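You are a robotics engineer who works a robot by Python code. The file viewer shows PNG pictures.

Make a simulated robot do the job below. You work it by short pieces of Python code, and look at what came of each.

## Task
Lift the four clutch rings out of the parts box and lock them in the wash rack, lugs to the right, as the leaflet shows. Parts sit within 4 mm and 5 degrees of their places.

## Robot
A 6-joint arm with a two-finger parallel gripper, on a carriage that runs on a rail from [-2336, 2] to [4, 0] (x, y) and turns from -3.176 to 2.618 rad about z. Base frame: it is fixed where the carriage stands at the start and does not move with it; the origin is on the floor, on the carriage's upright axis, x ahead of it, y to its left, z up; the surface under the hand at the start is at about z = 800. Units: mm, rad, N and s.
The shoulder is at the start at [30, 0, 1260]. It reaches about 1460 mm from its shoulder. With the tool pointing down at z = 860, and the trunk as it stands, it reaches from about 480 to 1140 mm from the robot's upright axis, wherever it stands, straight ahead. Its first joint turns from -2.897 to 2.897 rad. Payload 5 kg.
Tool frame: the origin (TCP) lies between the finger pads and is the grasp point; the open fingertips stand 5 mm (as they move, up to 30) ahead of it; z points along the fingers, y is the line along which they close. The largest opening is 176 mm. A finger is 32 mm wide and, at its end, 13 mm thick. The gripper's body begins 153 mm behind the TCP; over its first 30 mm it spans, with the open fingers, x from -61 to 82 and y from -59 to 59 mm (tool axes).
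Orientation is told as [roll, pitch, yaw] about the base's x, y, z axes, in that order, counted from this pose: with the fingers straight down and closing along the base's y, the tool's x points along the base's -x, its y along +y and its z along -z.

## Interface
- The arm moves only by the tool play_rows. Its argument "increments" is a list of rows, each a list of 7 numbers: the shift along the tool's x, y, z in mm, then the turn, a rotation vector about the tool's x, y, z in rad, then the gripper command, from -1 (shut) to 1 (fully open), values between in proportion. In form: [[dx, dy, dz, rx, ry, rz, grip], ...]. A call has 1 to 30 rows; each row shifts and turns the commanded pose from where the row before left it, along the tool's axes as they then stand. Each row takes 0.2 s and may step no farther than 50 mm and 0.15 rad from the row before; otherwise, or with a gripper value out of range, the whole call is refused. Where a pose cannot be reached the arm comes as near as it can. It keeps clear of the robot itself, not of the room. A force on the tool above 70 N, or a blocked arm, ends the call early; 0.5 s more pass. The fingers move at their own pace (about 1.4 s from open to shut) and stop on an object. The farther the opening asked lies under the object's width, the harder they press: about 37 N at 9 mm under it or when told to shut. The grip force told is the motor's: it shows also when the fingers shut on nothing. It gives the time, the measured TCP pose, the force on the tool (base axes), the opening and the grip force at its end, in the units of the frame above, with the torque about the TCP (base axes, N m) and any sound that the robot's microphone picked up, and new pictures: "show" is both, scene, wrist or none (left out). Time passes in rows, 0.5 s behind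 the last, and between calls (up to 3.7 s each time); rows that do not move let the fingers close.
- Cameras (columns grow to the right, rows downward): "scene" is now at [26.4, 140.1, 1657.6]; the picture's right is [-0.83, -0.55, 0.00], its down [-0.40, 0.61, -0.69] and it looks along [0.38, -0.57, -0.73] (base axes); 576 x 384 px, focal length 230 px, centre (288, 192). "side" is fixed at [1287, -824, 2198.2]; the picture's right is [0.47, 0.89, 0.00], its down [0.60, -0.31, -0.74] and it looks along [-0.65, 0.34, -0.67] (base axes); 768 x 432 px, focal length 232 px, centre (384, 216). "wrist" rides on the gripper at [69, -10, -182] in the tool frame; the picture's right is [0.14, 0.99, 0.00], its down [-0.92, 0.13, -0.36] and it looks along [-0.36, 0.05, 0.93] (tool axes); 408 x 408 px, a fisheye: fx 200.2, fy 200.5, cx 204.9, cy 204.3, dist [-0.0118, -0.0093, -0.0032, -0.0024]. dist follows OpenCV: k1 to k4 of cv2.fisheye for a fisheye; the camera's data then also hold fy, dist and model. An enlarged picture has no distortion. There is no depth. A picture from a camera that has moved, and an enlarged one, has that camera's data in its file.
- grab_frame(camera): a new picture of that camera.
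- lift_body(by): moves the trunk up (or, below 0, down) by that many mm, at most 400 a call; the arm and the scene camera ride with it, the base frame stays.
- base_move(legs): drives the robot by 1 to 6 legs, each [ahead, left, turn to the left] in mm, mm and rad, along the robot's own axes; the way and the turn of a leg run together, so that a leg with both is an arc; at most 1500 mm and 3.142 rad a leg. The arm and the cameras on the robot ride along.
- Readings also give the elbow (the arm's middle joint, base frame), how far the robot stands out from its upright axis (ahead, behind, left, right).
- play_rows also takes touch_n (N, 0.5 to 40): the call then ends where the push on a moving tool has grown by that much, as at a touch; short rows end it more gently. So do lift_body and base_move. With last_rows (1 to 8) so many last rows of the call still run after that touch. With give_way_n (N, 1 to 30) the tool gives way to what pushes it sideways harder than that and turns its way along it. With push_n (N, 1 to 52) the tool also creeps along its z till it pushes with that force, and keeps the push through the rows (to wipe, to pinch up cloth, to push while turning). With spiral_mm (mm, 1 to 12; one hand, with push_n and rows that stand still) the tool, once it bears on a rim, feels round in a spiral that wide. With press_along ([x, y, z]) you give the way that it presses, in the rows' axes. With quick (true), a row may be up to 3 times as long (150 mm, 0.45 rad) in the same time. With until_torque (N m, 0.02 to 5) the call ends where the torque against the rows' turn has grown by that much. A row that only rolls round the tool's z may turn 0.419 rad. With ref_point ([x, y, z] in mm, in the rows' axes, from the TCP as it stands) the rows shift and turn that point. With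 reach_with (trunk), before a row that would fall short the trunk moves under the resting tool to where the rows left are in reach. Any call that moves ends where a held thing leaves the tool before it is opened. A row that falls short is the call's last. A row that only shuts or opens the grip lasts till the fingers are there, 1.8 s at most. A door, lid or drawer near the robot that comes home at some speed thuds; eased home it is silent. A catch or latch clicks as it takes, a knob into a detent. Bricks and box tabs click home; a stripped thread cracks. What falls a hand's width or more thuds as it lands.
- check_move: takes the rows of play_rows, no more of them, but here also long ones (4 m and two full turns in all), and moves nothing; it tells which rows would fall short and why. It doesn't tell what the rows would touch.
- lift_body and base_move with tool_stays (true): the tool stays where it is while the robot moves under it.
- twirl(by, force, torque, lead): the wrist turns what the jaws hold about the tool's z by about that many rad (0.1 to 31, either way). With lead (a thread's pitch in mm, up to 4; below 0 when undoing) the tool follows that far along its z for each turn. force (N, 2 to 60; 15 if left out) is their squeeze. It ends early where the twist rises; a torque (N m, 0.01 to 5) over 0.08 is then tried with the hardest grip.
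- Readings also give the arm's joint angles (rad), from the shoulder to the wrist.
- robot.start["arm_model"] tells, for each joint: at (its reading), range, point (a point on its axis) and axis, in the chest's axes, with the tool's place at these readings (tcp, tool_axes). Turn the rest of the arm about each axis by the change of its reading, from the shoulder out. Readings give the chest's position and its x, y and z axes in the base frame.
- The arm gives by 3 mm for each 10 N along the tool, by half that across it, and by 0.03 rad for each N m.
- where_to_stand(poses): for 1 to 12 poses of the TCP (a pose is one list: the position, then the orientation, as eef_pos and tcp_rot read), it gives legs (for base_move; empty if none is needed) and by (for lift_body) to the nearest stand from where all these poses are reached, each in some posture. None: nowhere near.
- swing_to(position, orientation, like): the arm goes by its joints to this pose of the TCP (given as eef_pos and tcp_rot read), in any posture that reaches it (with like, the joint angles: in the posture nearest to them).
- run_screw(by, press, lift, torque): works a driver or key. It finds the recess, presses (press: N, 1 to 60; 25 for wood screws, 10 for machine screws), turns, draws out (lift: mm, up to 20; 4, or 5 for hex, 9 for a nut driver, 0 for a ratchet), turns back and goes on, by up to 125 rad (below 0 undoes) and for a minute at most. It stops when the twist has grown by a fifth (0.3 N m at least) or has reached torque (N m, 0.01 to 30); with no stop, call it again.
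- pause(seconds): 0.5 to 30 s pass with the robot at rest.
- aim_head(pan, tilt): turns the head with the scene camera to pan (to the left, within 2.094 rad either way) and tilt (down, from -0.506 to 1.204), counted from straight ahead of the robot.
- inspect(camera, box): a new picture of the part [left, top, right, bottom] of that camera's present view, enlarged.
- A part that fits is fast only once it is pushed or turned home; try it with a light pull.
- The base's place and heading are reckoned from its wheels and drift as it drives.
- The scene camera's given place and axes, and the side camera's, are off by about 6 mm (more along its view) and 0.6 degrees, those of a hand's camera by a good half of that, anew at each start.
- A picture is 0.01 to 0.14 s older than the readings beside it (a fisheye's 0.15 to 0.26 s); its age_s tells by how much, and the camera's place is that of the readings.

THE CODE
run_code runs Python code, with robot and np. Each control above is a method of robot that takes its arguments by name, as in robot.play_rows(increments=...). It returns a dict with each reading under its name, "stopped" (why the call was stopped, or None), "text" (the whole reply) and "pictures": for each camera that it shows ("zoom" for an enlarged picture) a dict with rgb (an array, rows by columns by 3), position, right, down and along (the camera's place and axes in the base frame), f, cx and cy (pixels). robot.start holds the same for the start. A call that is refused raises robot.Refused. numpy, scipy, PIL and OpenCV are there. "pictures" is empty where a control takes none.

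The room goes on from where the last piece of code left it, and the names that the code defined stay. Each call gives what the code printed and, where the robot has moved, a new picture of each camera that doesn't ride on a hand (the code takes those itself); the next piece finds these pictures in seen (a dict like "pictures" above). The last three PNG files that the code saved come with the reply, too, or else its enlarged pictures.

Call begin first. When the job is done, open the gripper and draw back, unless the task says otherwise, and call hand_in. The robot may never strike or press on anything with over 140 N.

Request:
begin()

```text
The code runs in /workdir/runs/start0.
t: 0.0
eef_pos: [66.2, -653.6, 1175.5]
tcp_rot: [0.002, 0.0, 0.0]
wrist_force: [-0.7, -0.4, -0.9]
ft_torque: [0.0, 0.01, 0.01]
opening: 175.9
gripper_force: 0.0
joint angles: [1.515, 0.428, 0.0, 1.993, 0.0, 0.721, -1.515]
elbow: [47.7, -309.7, 1833.0]
trunk travel left (down, up): [-227.0, 123.0]
robot x, y, heading: [-2.8, -2.3, -0.006]
stands out: [247.0, 2566.0, 328.0, 774.0]
chest position: [0.6, -0.3, 1260.5]
chest axes: [[1.0, 0.0, 0.0], [0.0, 1.0, 0.0], [0.0, 0.0, 1.0]]
head pan, tilt: [-0.984, 0.815]
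at 0 s; pictures: scene, side
```

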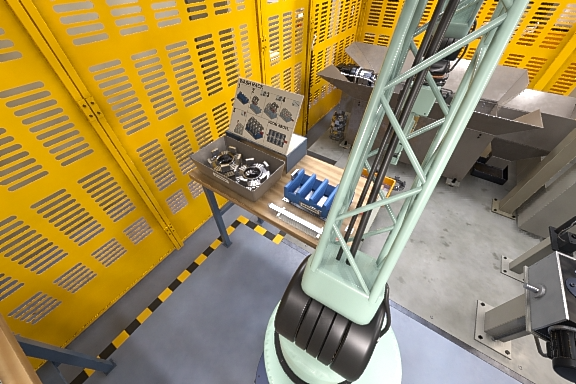

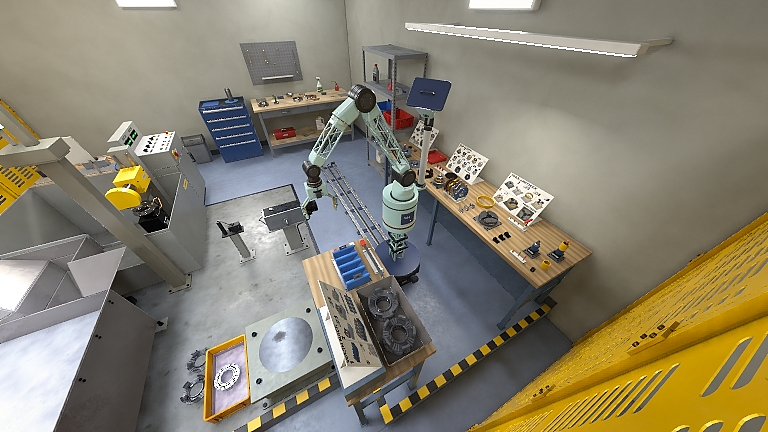

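```python
from PIL import Image
import pprint
pprint.pprint({k:v for k,v in robot.start.items() if k not in('pictures','text')})
def save(p,name): Image.fromarray(p['rgb']).save(name)
r=robot.inspect(camera='scene',box=[220,70,316,160]); save(r['pictures']['zoom'],'a.png'); print({k:v for k,v in r['pictures']['zoom'].items() if k!='rgb'})
r=robot.inspect(camera='scene',box=[180,120,350,250]); save(r['pictures']['zoom'],'b.png')
r=robot.grab_frame(camera='wrist'); save(r['pictures']['wrist'],'c.png'); print({k:v for k,v in r['pictures']['wrist'].items() if k!='rgb'})
```

```text
{'arm_model': {'at': [1.51529,
                      0.42726,
                      0.0,
                      1.99264,
                      -0.00017,
                      0.72169,
                      -1.51529],
               'axis': [[0.0, 0.0, -1.0],
                        [0.9985, 0.0555, 0.0],
                        [0.0, 0.0, 0.0],
                        [0.9985, 0.0555, 0.0],
                        [0.0367, -0.6596, -0.7507],
                        [0.9985, 0.0555, -0.0001],
                        [-0.0001, -0.0001, -1.0]],
               'point': [[30.0, 0.0, -178.0],
                         [30.0, 0.0, 0.0],
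                         [34.5, -80.7, 177.4],
                         [47.2, -309.7, 572.5],
                         [54.6, -442.7, 489.3],
                         [66.3, -653.7, 249.1],
                         [66.3, -653.7, 179.1]],
               'range': [[-2.86234, 2.86234],
                         [-1.46608, 2.05949],
                         [0.0, 0.0],
                         [0.03491, 2.56563],
                         [-2.86234, 2.86234],
                         [-2.00713, 2.00713],
                         [-3.00197, 3.00197]],
               'slides': [False, False, False, False, False, False, False],
               'tcp': [66.3, -653.7, -83.9],
               'tool_axes': [[-1.0, -0.0001, 0.0001],
                             [-0.0001, 1.0, -0.0001],
                             [-0.0001, -0.0001, -1.0]]},
 'chest axes': [[1.0, 0.0, 0.0], [0.0, 1.0, 0.0], [0.0, 0.0, 1.0]],
 'chest position': [0.6, -0.3, 1260.5],
 'eef_pos': [66.2, -653.6, 1175.5],
 'elbow': [47.7, -309.7, 1833.0],
 'ft_torque': [0.0, 0.01, 0.01],
 'gripper_force': 0.0,
 'head pan, tilt': [-0.984, 0.815],
 'joint angles': [1.515, 0.428, 0.0, 1.993, 0.0, 0.721, -1.515],
 'opening': 175.9,
 'robot x, y, heading': [-2.8, -2.3, -0.006],
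 'stands out': [247.0, 2566.0, 328.0, 774.0],
 'stopped': None,
 't': 0.0,
 'tcp_rot': [0.002, 0.0, 0.0],
 'trunk travel left (down, up)': [-227.0, 123.0],
 'wrist_force': [-0.7, -0.4, -0.9]}
{'position': array([  26.4,  140.1, 1657.6]), 'right': array([-0.8332, -0.5529,  0.    ]), 'down': array([-0.4023,  0.6062, -0.686 ]), 'along': array([ 0.3793, -0.5716, -0.7276]), 'f': 979.1, 'cx': 373.3, 'cy': 520.5, 'age_s': 0.045}
{'position': array([  -1.8, -664. , 1359.4]), 'right': array([-1.391e-01,  9.903e-01, -1.000e-04]), 'down': array([0.9235, 0.1297, 0.361 ]), 'along': array([ 0.3576,  0.0501, -0.9325]), 'f': 200.2, 'cx': 204.9, 'cy': 204.3, 'fy': 200.5, 'dist': array([-0.0118, -0.0093, -0.0032, -0.0024]), 'model': 'fisheye', 'age_s': 0.19}
at 0 s; pictures: a.png, b.png, c.png
```

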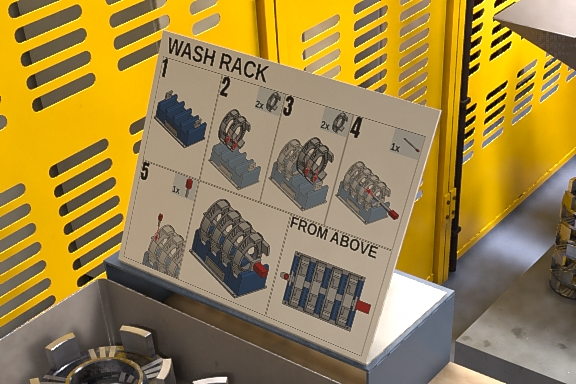

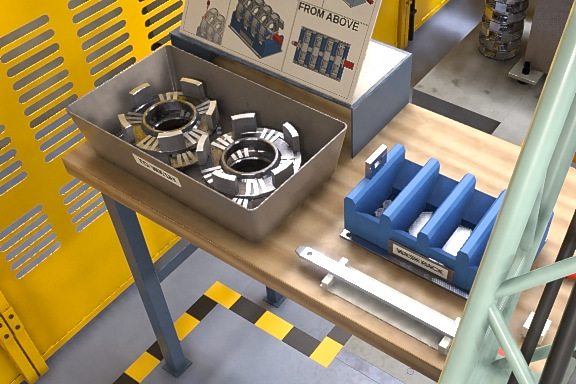

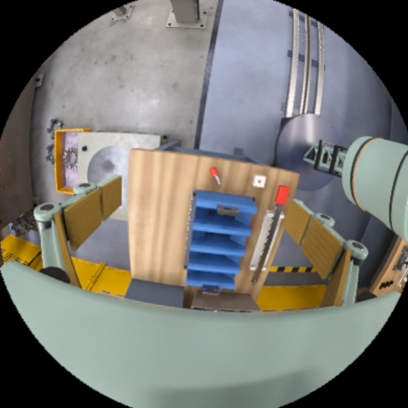

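```python
def zoom(cam,box,name,scale=1):
    r=robot.inspect(camera=cam,box=box); p=r['pictures']['zoom']
    im=Image.fromarray(p['rgb'])
    if scale!=1: im=im.resize((int(im.width*scale),int(im.height*scale)),Image.LANCZOS)
    im.save(name); return p
p=zoom('scene',[226,76,306,154],'a.png',2.5);print(p['f'],p['rgb'].shape)
p=zoom('wrist',[170,150,310,300],'b.png',2);print(p['f'],p['rgb'].shape)
p=zoom('side',[300,230,440,380],'c.png',2);print(p['f'],p['rgb'].shape)
```

```text
1129.7 (384, 576, 3)
456.1 (408, 408, 3)
669.2 (432, 768, 3)
at 0 s; pictures: a.png, b.png, c.png
```

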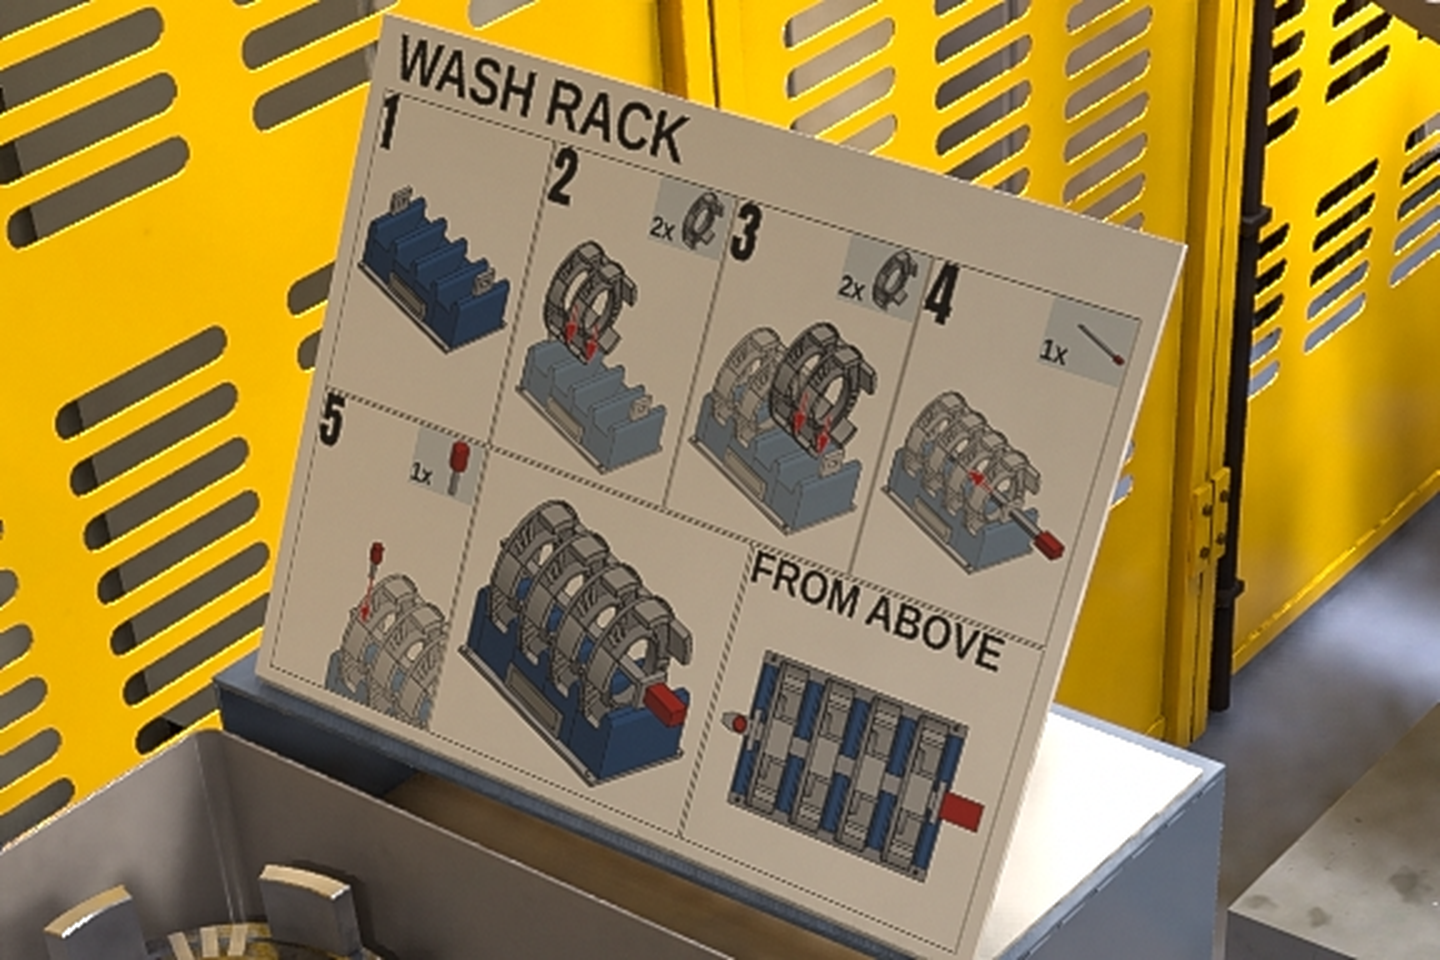

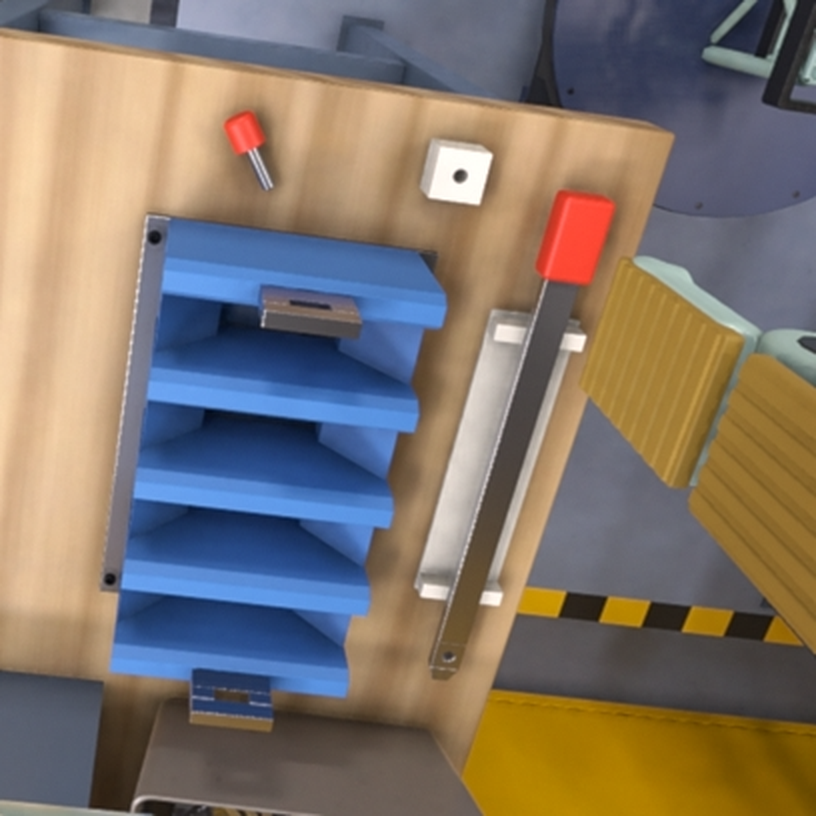

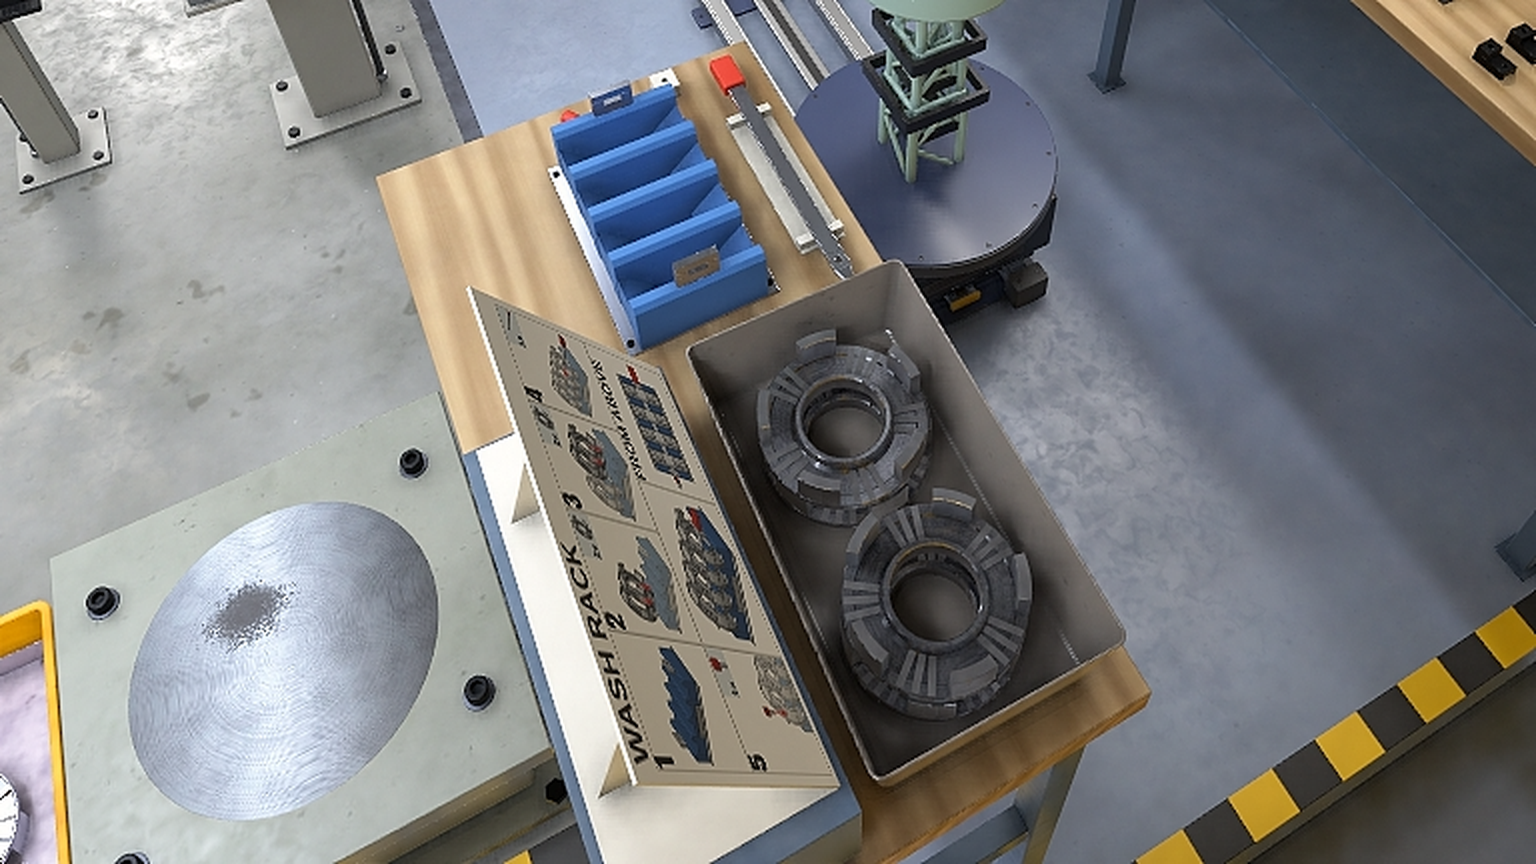

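```python
import cv2
from scipy.spatial.transform import Rotation as Rot
np.set_printoptions(precision=2,suppress=True,linewidth=150)
R0=np.diag([-1.,1,-1])
def rpy2R(r): return Rot.from_euler('xyz',r).as_matrix()@R0
def R2rpy(R): return Rot.from_matrix(R@R0.T).as_euler('xyz')
def ray(p,u,v):
    if p.get('model')=='fisheye':
        K=np.array([[p['f'],0,p['cx']],[0,p['fy'],p['cy']],[0,0,1.]])
        x,y=cv2.fisheye.undistortPoints(np.array([[[u,v]]],float),K,np.array(p['dist'],float))[0,0]
    else: x=(u-p['cx'])/p['f']; y=(v-p['cy'])/p['f']
    d=x*np.array(p['right'])+y*np.array(p['down'])+np.array(p['along']); return d/np.linalg.norm(d)
def onz(p,u,v,z,s=1):
    d=ray(p,(u+.5)/s-.5,(v+.5)/s-.5); o=np.array(p['position']); return o+d*(z-o[2])/d[2]
def proj(p,X):
    X=np.atleast_2d(X)-np.array(p['position'])
    c=np.stack([X@p['right'],X@p['down'],X@p['along']],1)
    if p.get('model')=='fisheye':
        r=np.hypot(c[:,0],c[:,1]); th=np.arctan2(r,c[:,2]); k=p['dist']
        td=th*(1+k[0]*th**2+k[1]*th**4+k[2]*th**6+k[3]*th**8)
        return np.stack([p['f']*td*c[:,0]/r+p['cx'],p['fy']*td*c[:,1]/r+p['cy']],1)
    return np.stack([p['f']*c[:,0]/c[:,2]+p['cx'],p['f']*c[:,1]/c[:,2]+p['cy']],1)
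def tri(obs):
    A=np.zeros((3,3));b=np.zeros(3);L=[]
    for p,u,v,s in obs:
        d=ray(p,(u+.5)/s-.5,(v+.5)/s-.5);o=np.array(p['position']);M=np.eye(3)-np.outer(d,d);A+=M;b+=M@o;L.append((M,o))
    X=np.linalg.solve(A,b); return X,[round(float(np.linalg.norm(M@(X-o))),2) for M,o in L]
ps=p
pw=zoom('wrist',[170,150,310,300],'b.png',2)
pc=zoom('scene',[180,120,350,250],'a.png',2)
print('block hole',tri([(pw,460,176,2),(ps,667,80,2)]))
print('bolt far -x',tri([(pw,154,237,2),(ps,555,174,2)]))
print('bolt far +x',tri([(pw,110,579,2),(ps,630,343,2)]))
print('bar hole',tri([(pw,449,657,2),(ps,838,258,2),(pc,620,505,2)]))
print('left eye',tri([(pw,231,696,2),(ps,697,268,2),(pc,754,322,2)]))
print('right eye',tri([(pw,310,304,2),(ps,612,101,2)]))
print('table corner',tri([(pw,674,133,2),(ps,745,43,2)]))
print('ring A',tri([(ps,843,418,2),(pc,500,308,2)]))
print('ring B',tri([(ps,934,593,2),(pc,334,226,2)]))
print('box corner',tri([(ps,897,261,2),(pc,500,420,2)]),tri([(ps,688,350,2),(pc,692,248,2)]),tri([(ps,877,780,2),(pc,336,90,2)]),tri([(ps,1126,640,2),(pc,136,216,2)]))
print(robot.start.keys())
```

```text
block hole (array([ 115.07, -487.58,  818.09]), [1.44, 1.44])
bolt far -x (array([ 184.13, -669.13,  805.13]), [0.13, 0.13])
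bolt far +x (array([ 454.03, -669.56,  806.26]), [0.32, 0.32])
bar hole (array([ 476.05, -408.37,  820.57]), [2.07, 3.94, 4.23])
left eye (array([ 459.24, -578.9 ,  898.08]), [1.83, 2.72, 3.37])
right eye (array([ 180.39, -578.96,  895.45]), [0.45, 0.45])
table corner (array([  75.7 , -353.46,  788.06]), [1.09, 1.09])
ring A (array([ 675.2 , -505.45,  859.67]), [3.69, 3.69])
ring B (array([ 874.56, -508.29,  862.34]), [6.43, 6.43])
box corner (array([ 557.96, -373.87,  900.41]), [5.27, 5.27]) (array([ 551.23, -625.94,  902.05]), [4.3, 4.3]) (array([ 992.38, -637.94,  897.43]), [3.98, 3.98]) (array([ 998.68, -387.1 ,  897.72]), [1.2, 1.2])
dict_keys(['stopped', 'text', 't', 'eef_pos', 'tcp_rot', 'wrist_force', 'ft_torque', 'opening', 'gripper_force', 'joint angles', 'elbow', 'trunk travel left (down, up)', 'robot x, y, heading', 'stands out', 'chest position', 'chest axes', 'head pan, tilt', 'pictures', 'arm_model'])
at 0 s; pictures: b.png, a.png
```

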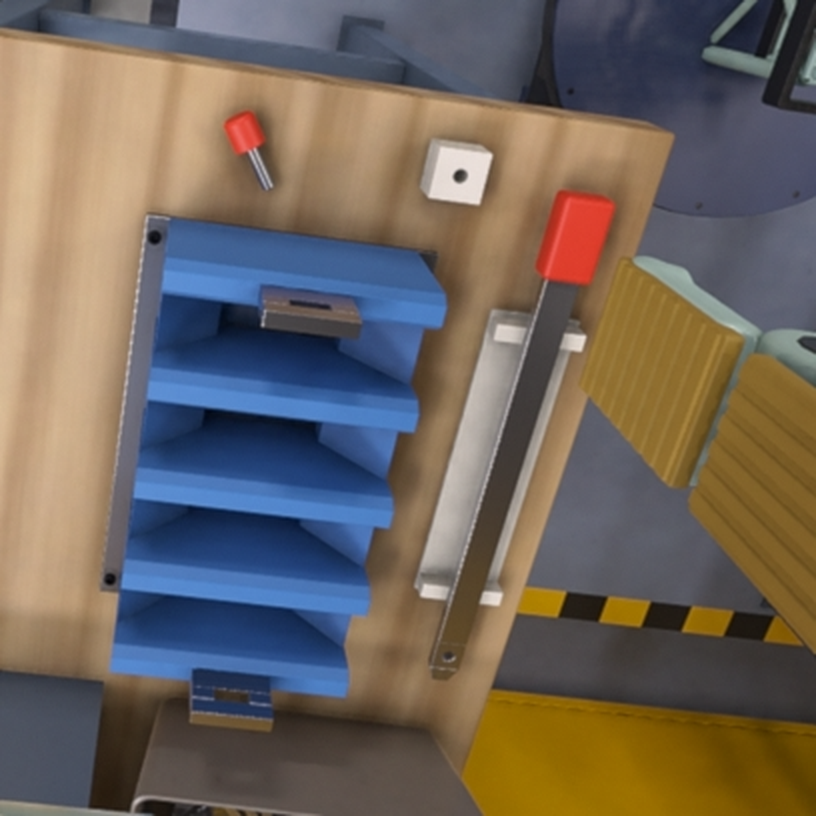

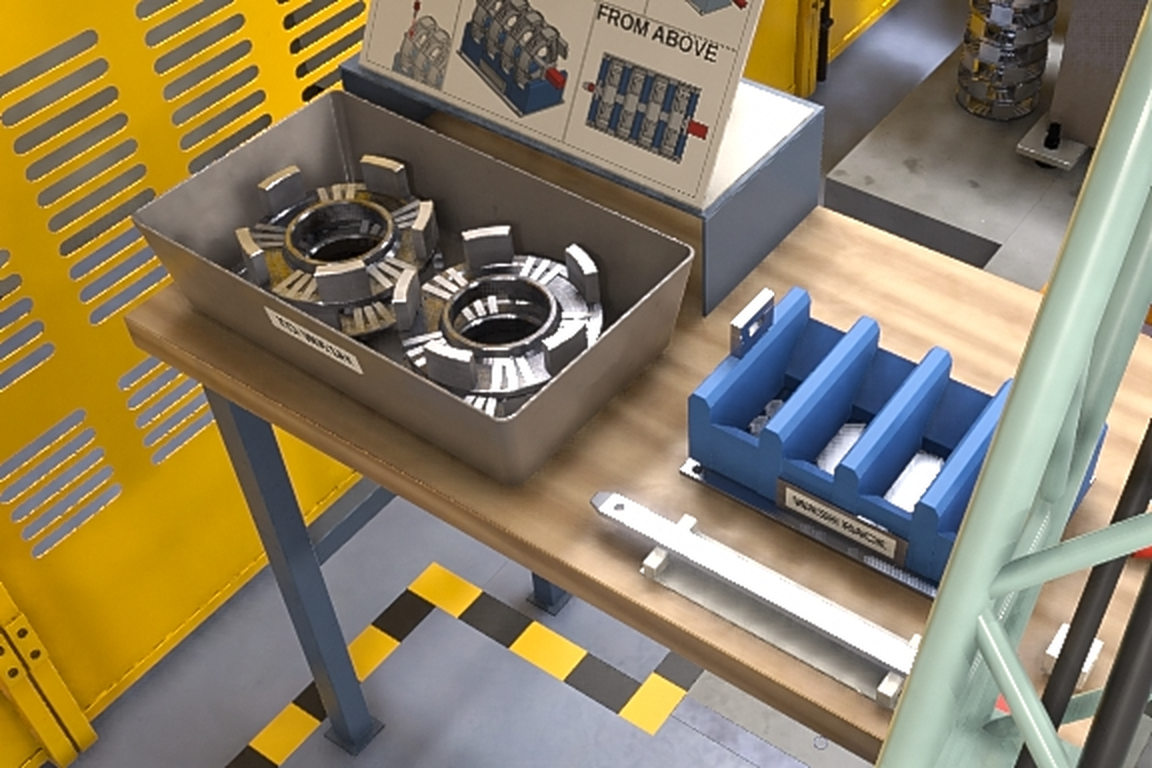

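```python
pl=zoom('scene',[226,76,306,154],'x.png',2.5)
print('leaflet top -x',tri([(pl,1187,245,2.5),(ps,470,288,2)]),'top +x',tri([(pl,385,15,2.5),(ps,632,784,2)]),'bot +x',tri([(pl,257,675,2.5),(ps,838,787,2)]))
S={'last':robot.start,'grip':1.0}
def cur():
    r=S['last']; return np.array(r['eef_pos'],float),rpy2R(r['tcp_rot'])
def brief(r):
    print('t',r['t'],'pos',r['eef_pos'],'rot',r['tcp_rot'],'F',r['wrist_force'],'T',r['ft_torque'],'open',r['opening'],'gf',r['gripper_force'],'stop',r['stopped'])
    ex=[l for l in r['text'].split('\n') if not l.startswith(('t:','eef_pos','tcp_rot','wrist_force','ft_torque','opening','gripper_force','joint angles','elbow','trunk travel','robot x','stands out','chest','head pan'))]
    if ex: print('   ',ex)
def mkrows(p0,Ra,p1,Rb,grip,step=40,rstep=0.12,n=None):
    rv=Rot.from_matrix(Ra.T@Rb).as_rotvec(); d=np.array(p1,float)-p0
    if n is None: n=max(1,int(np.ceil(max(np.linalg.norm(d)/step,np.linalg.norm(rv)/rstep))))
    rows=[];R=Ra.copy()
    for i in range(n):
        rows.append([*map(float,R.T@d/n),*map(float,rv/n),float(grip)]); R=R@Rot.from_rotvec(rv/n).as_matrix()
    return rows
def play(rows,quiet=False,**kw):
    for i in range(0,len(rows),30):
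        r=robot.play_rows(increments=rows[i:i+30],**kw); S['last']=r; S['grip']=rows[min(i+29,len(rows)-1)][6]
        if r['stopped']: break
    if not quiet or r['stopped']: brief(r)
    return r
def go(p1=None,R=None,grip=None,step=40,rstep=0.12,quiet=False,**kw):
    p0,Ra=cur()
    if p1 is None:p1=p0
    if R is None:R=Ra
    R=np.array(R,float)
    if R.shape==(3,):R=rpy2R(R)
    if grip is None:grip=S['grip']
    return play(mkrows(p0,Ra,p1,R,grip,step,rstep),quiet=quiet,**kw)
def chk(*poses):
    p0,Ra=cur();rows=[]
    for p1,R in poses:
        R=np.array(R,float)
        if R.shape==(3,):R=rpy2R(R)
        rows+=mkrows(p0,Ra,p1,R,S['grip'],n=1);p0,Ra=np.array(p1,float),R
    print(robot.check_move(increments=rows)['text'])
V={}
def wz(name,X=None,half=60,box=None,scale=2,cam='wrist'):
    if box is None:
        f=robot.grab_frame(camera=cam)['pictures'][cam]
        u,v=proj(f,X)[0]; H,W=f['rgb'].shape[:2]; hx=half*W/H
        box=[int(round(max(0,u-hx))),int(round(max(0,v-half))),int(round(min(W,u+hx))),int(round(min(H,v+half)))]
    p=zoom(cam,box,name+'.png',scale); p['tcp']=cur(); p['s']=scale; V[name]=p; return p
def wf(name,scale=2,cam='wrist'):
    p=robot.grab_frame(camera=cam)['pictures'][cam]; im=Image.fromarray(p['rgb']); im.resize((im.width*scale,im.height*scale),Image.LANCZOS).save(name+'.png'); p['tcp']=cur(); p['s']=scale; V[name]=p; return p
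chk(([340,-570,1100],[0,0,0]),([700,-480,1100],[0,0,0]))
r=go([380,-570,1080],[0,0,0]); print(r['joint angles'])
wf('w1'); wz('r1',[320,-580,860],65,scale=3)
```

```text
leaflet top -x (array([ 563.5 , -813.03, 1174.89]), [3.76, 3.76]) top +x (array([ 983.14, -820.82, 1172.8 ]), [6.05, 6.05]) bot +x (array([ 985.84, -670.57,  912.62]), [4.95, 4.95])
every row is in reach
t 2.3 pos [379.2, -570.6, 1081.2] rot [-0.003, 0.014, 0.0] F [1.5, -0.4, 0.3] T [-0.02, -0.01, -0.01] open 175.9 gf 0.2 stop None
    ["joints allow a turn about the tool's z of: [4.014, -1.92]"]
[1.012, 0.557, 0.0, 2.019, -0.023, 0.571, -0.993]
at 2 s; pictures: scene, side, x.png, w1.png, r1.png
```

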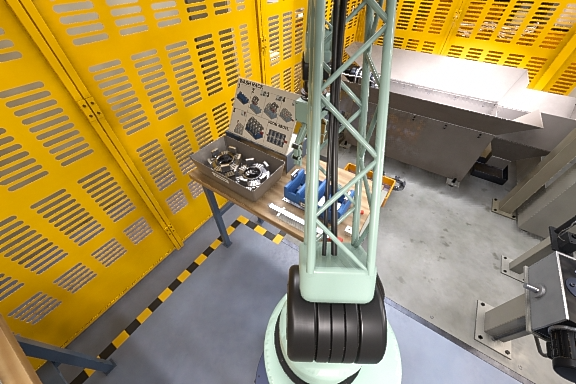

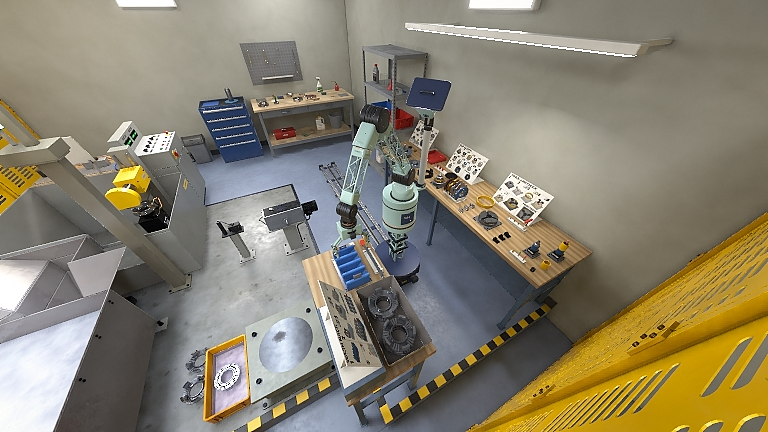

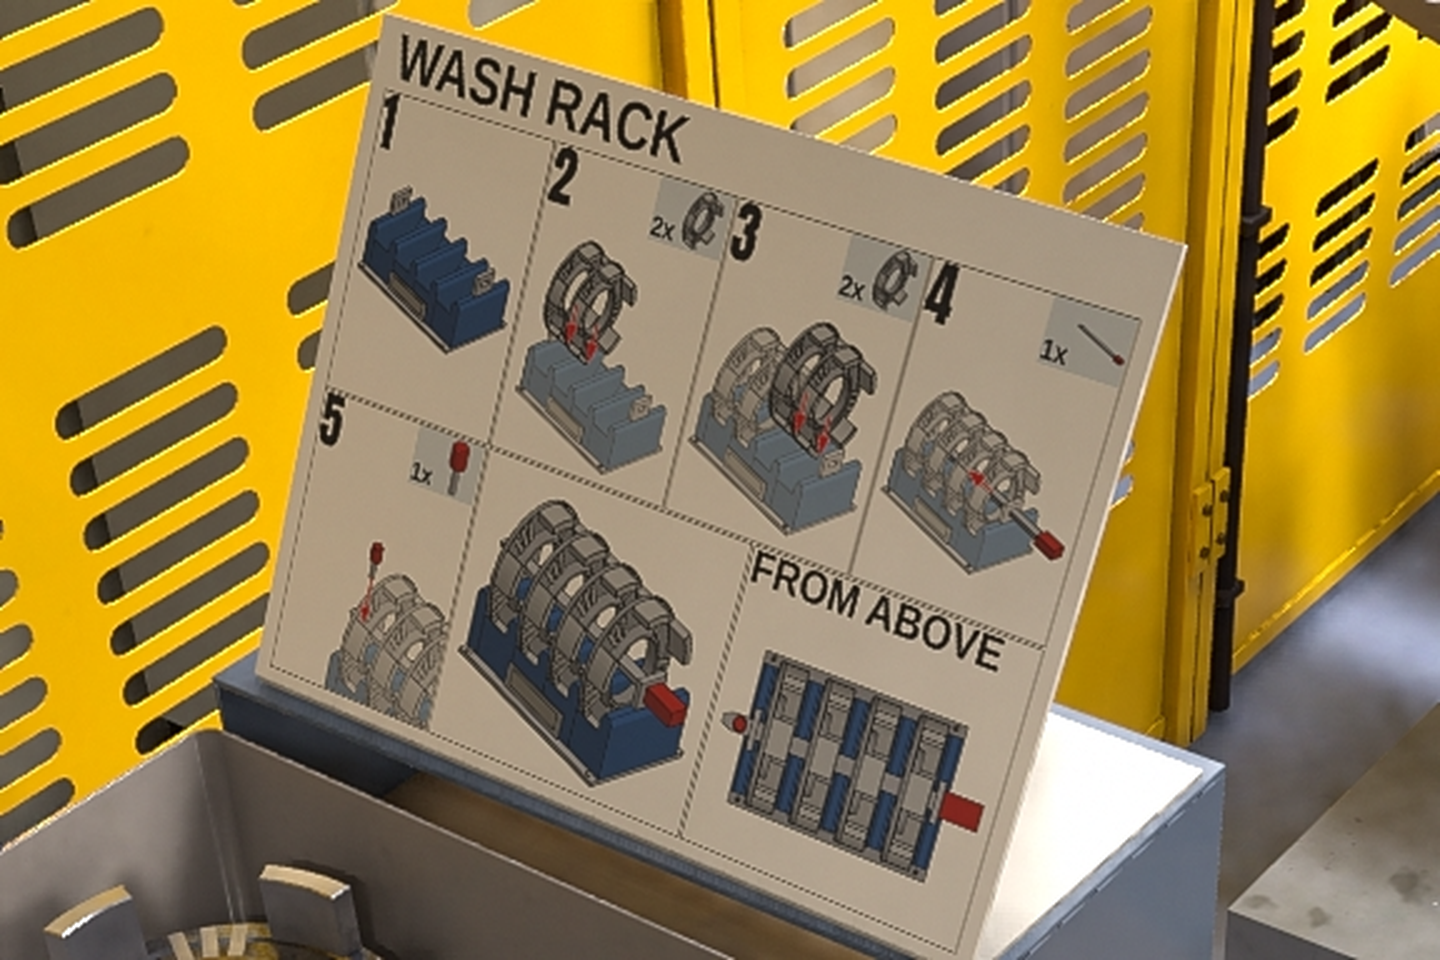

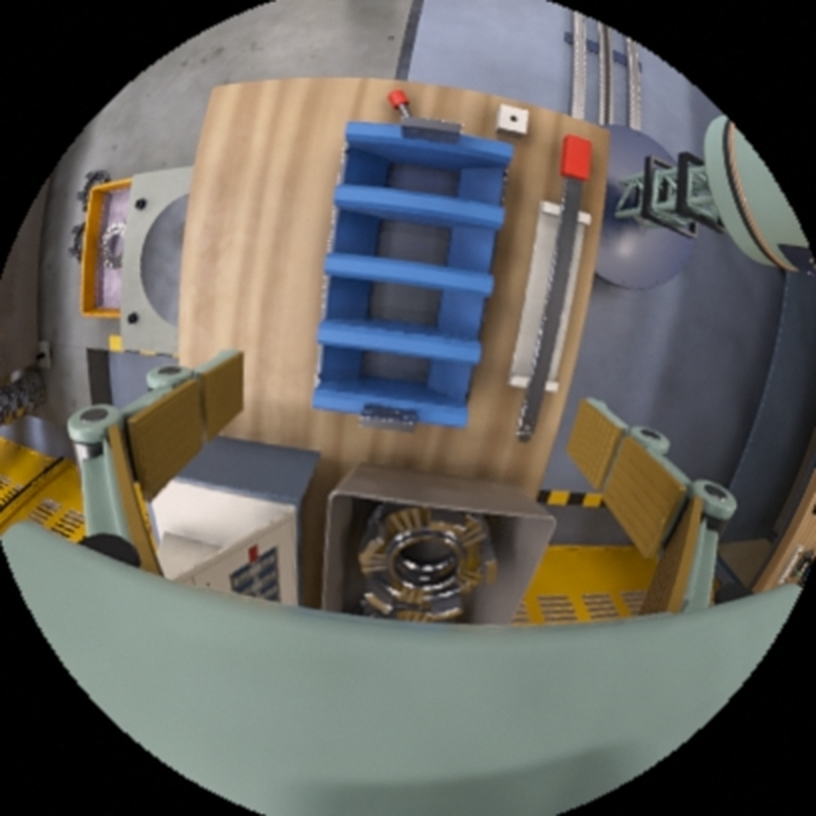

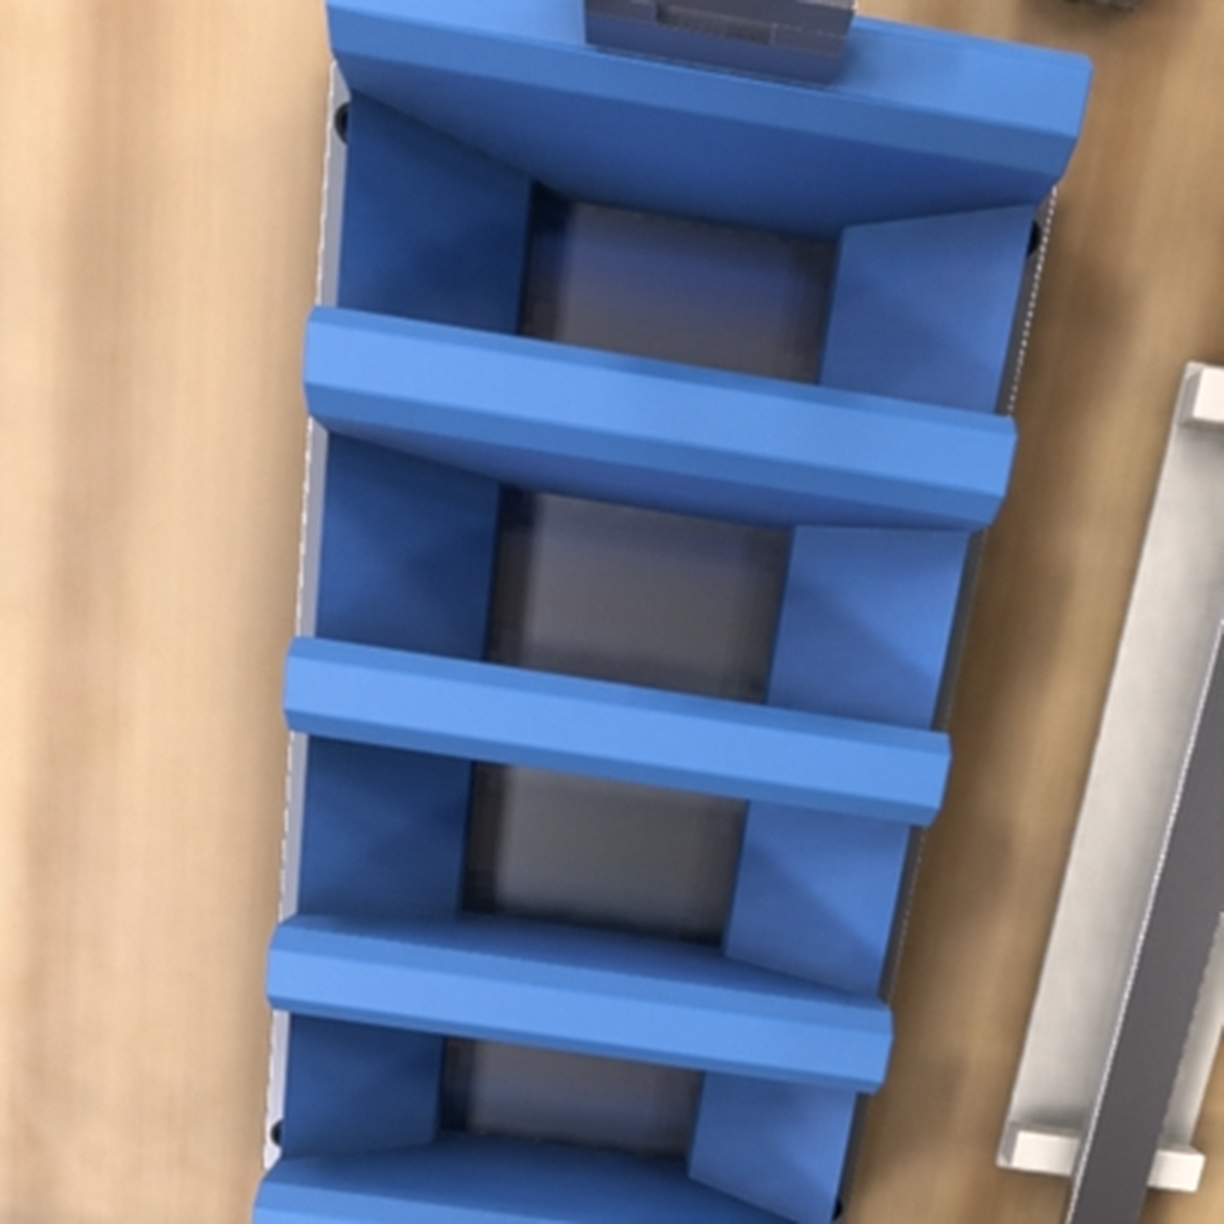

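```python
wz('r1b',[320,-560,860],95,scale=3)
r=go([380,-570,1080],[0,0,0])
r=go([380,-570,1080],[0,0,0])
r=go([740,-500,1080],[0,0,0]); r=go([740,-500,1080],[0,0,0])
wf('w2'); wz('a1',[675,-505,865],58,scale=3); wz('b1',[875,-505,865],50,scale=3)
```

```text
t 3.0 pos [381.8, -568.1, 1081.5] rot [0.001, -0.013, 0.002] F [-0.5, 0.6, -0.1] T [-0.01, -0.01, 0.0] open 175.9 gf 0.1 stop None
    ["joints allow a turn about the tool's z of: [4.014, -1.92]"]
t 3.7 pos [381.3, -571.1, 1077.7] rot [0.004, 0.001, 0.0] F [-0.5, 0.1, 0.1] T [0.0, -0.02, 0.03] open 175.9 gf 0.0 stop None
    ["joints allow a turn about the tool's z of: [4.014, -1.92]"]
t 6.2 pos [739.1, -500.4, 1081.1] rot [-0.007, 0.001, -0.001] F [-0.5, 0.5, 0.4] T [0.07, 0.04, 0.0] open 175.9 gf 0.0 stop None
    ["joints allow a turn about the tool's z of: [3.491, -2.269]"]
t 6.9 pos [739.1, -499.8, 1080.8] rot [0.006, -0.003, 0.0] F [-0.4, 0.3, 0.2] T [-0.02, 0.02, 0.01] open 175.9 gf 0.0 stop None
    ["joints allow a turn about the tool's z of: [3.491, -2.269]"]
at 7 s; pictures: scene, side, w2.png, a1.png, b1.png
```

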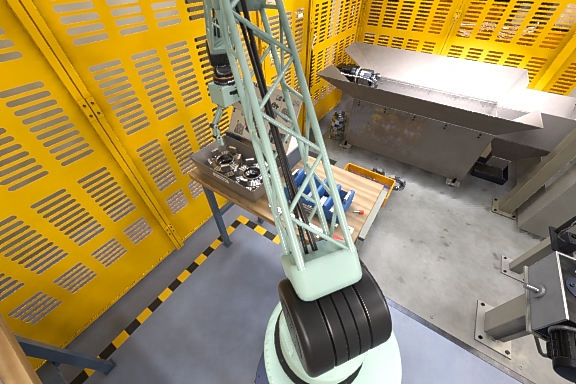

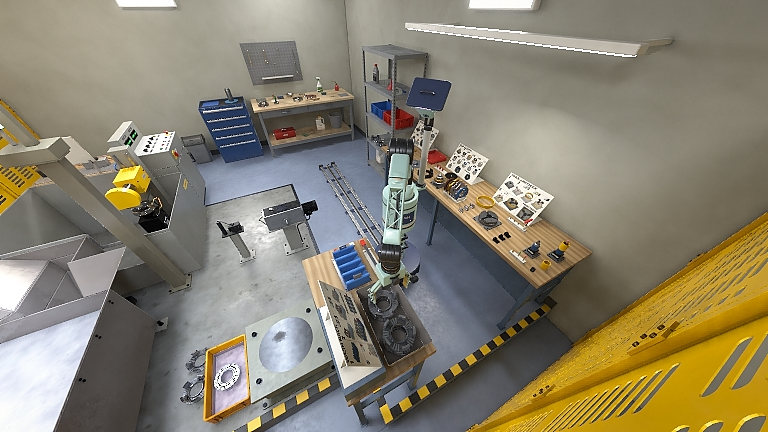

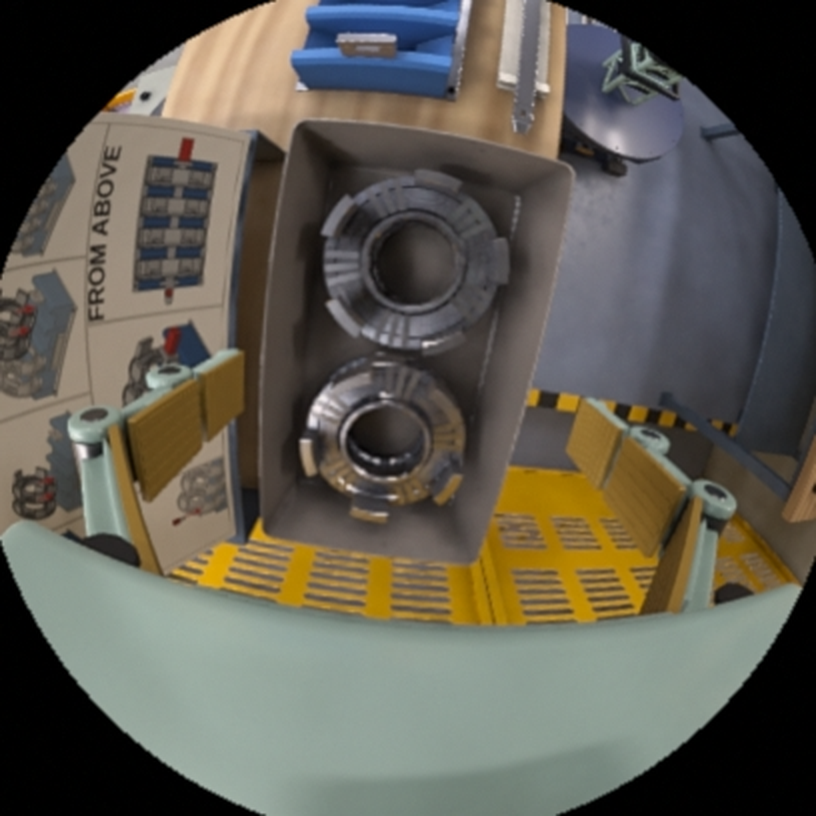

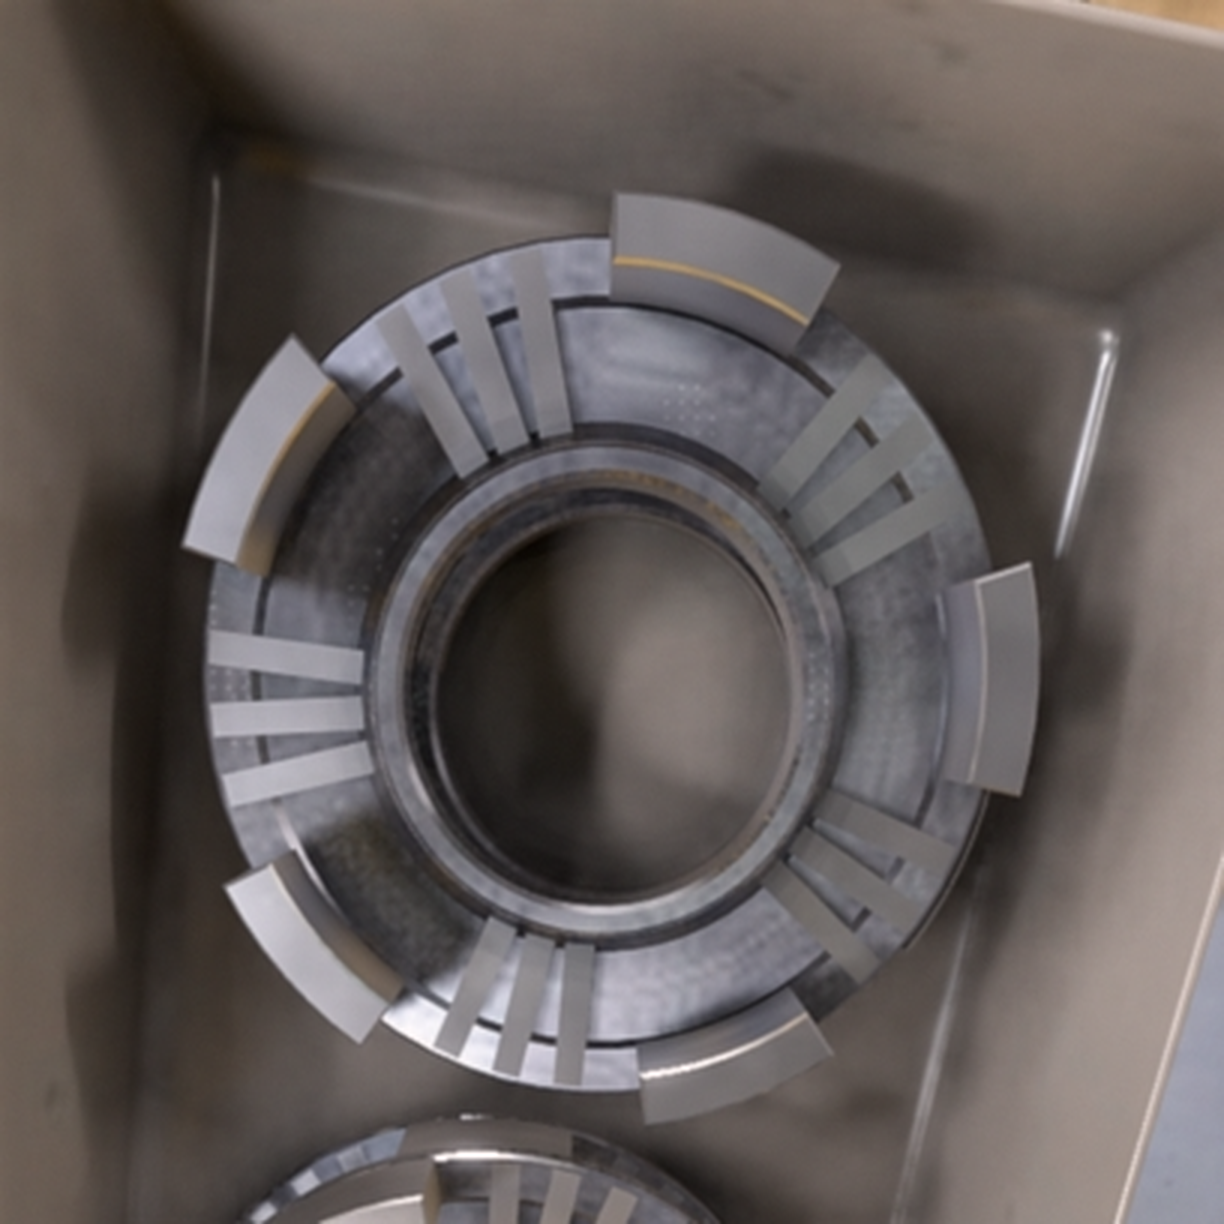

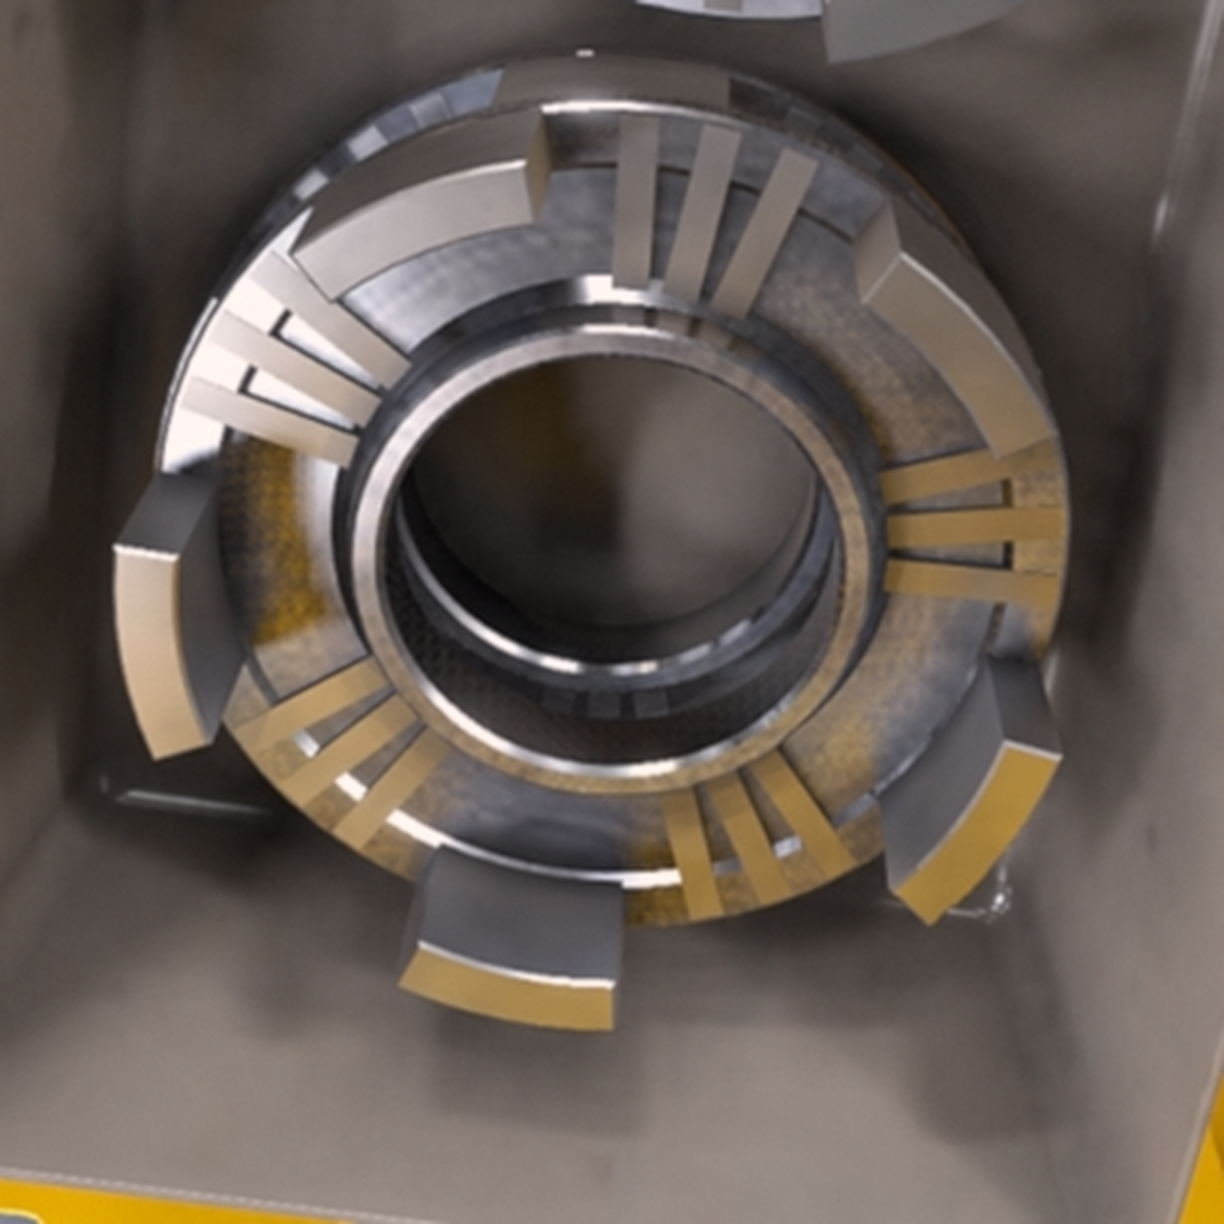

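```python
def pz(s=0.5,quiet=False):
    r=robot.pause(seconds=s);S['last']=r
    if not quiet: print('pause',r['eef_pos'],r['tcp_rot'],r['wrist_force'],r['ft_torque'],r['opening'],r['gripper_force'])
    return r
def sh(r): print(r['eef_pos'],r['tcp_rot'],r['joint angles'],r['chest position'])
sh(pz(0.5,True));sh(pz(1,True))
sh(play([[0,0,0,0,0,0,1]],True));sh(play([[0,0,0,0,0,0,1]],True))
for i in range(3):
    sh(play([[0,0,-10,0,0,0,1]],True)); sh(pz(1,True))
    sh(play([[0,0,10,0,0,0,1]],True)); sh(pz(1,True))
```

```text
[739.3, -499.9, 1080.5] [0.006, -0.003, 0.0] [0.616, 0.777, 0.0, 1.522, 0.009, 0.843, -0.621] [0.6, -0.3, 1260.5]
[739.2, -499.8, 1080.6] [0.006, -0.003, 0.0] [0.616, 0.777, 0.0, 1.522, 0.009, 0.843, -0.621] [0.6, -0.3, 1260.5]
[739.2, -499.9, 1080.6] [0.006, -0.003, 0.0] [0.616, 0.777, 0.0, 1.522, 0.009, 0.843, -0.621] [0.6, -0.3, 1260.5]
[739.2, -499.8, 1080.6] [0.006, -0.003, 0.0] [0.616, 0.777, 0.0, 1.522, 0.009, 0.843, -0.621] [0.6, -0.3, 1260.5]
[739.5, -501.1, 1089.4] [0.006, -0.003, 0.0] [0.616, 0.766, 0.0, 1.518, 0.009, 0.857, -0.621] [0.8, -0.5, 1260.5]
[739.5, -501.0, 1089.6] [0.006, -0.003, 0.0] [0.616, 0.768, 0.0, 1.517, 0.009, 0.857, -0.621] [0.6, -0.3, 1260.5]
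[738.7, -500.9, 1080.9] [0.006, -0.003, 0.0] [0.616, 0.777, 0.0, 1.522, 0.009, 0.845, -0.621] [0.4, -0.1, 1260.5]
[739.8, -501.0, 1078.4] [0.006, -0.003, 0.0] [0.616, 0.777, 0.0, 1.524, 0.009, 0.843, -0.621] [0.6, -0.3, 1260.5]
[739.3, -500.7, 1088.6] [0.006, -0.003, 0.0] [0.616, 0.768, 0.0, 1.518, 0.009, 0.855, -0.621] [0.8, -0.5, 1260.5]
[739.2, -500.6, 1088.7] [0.006, -0.003, 0.0] [0.616, 0.768, 0.0, 1.517, 0.009, 0.857, -0.621] [0.6, -0.3, 1260.5]
[739.7, -500.2, 1079.4] [0.006, -0.002, 0.0] [0.616, 0.777, 0.0, 1.522, 0.009, 0.845, -0.621] [0.5, -0.2, 1260.5]
[739.7, -500.2, 1079.7] [0.006, -0.003, 0.0] [0.616, 0.777, 0.0, 1.522, 0.009, 0.843, -0.621] [0.6, -0.3, 1260.5]
[739.4, -502.2, 1089.4] [0.006, -0.003, 0.0] [0.616, 0.766, 0.0, 1.518, 0.009, 0.857, -0.621] [0.8, -0.5, 1260.5]
[739.3, -502.1, 1089.5] [0.006, -0.003, 0.0] [0.616, 0.768, 0.0, 1.517, 0.009, 0.857, -0.621] [0.6, -0.3, 1260.5]
[739.9, -499.6, 1079.9] [0.006, -0.003, 0.0] [0.616, 0.777, 0.0, 1.522, 0.009, 0.845, -0.621] [0.4, -0.1, 1260.5]
[739.9, -499.8, 1079.9] [0.006, -0.003, 0.0] [0.616, 0.777, 0.0, 1.524, 0.009, 0.843, -0.621] [0.6, -0.3, 1260.5]
at 19 s; pictures: scene, side
```

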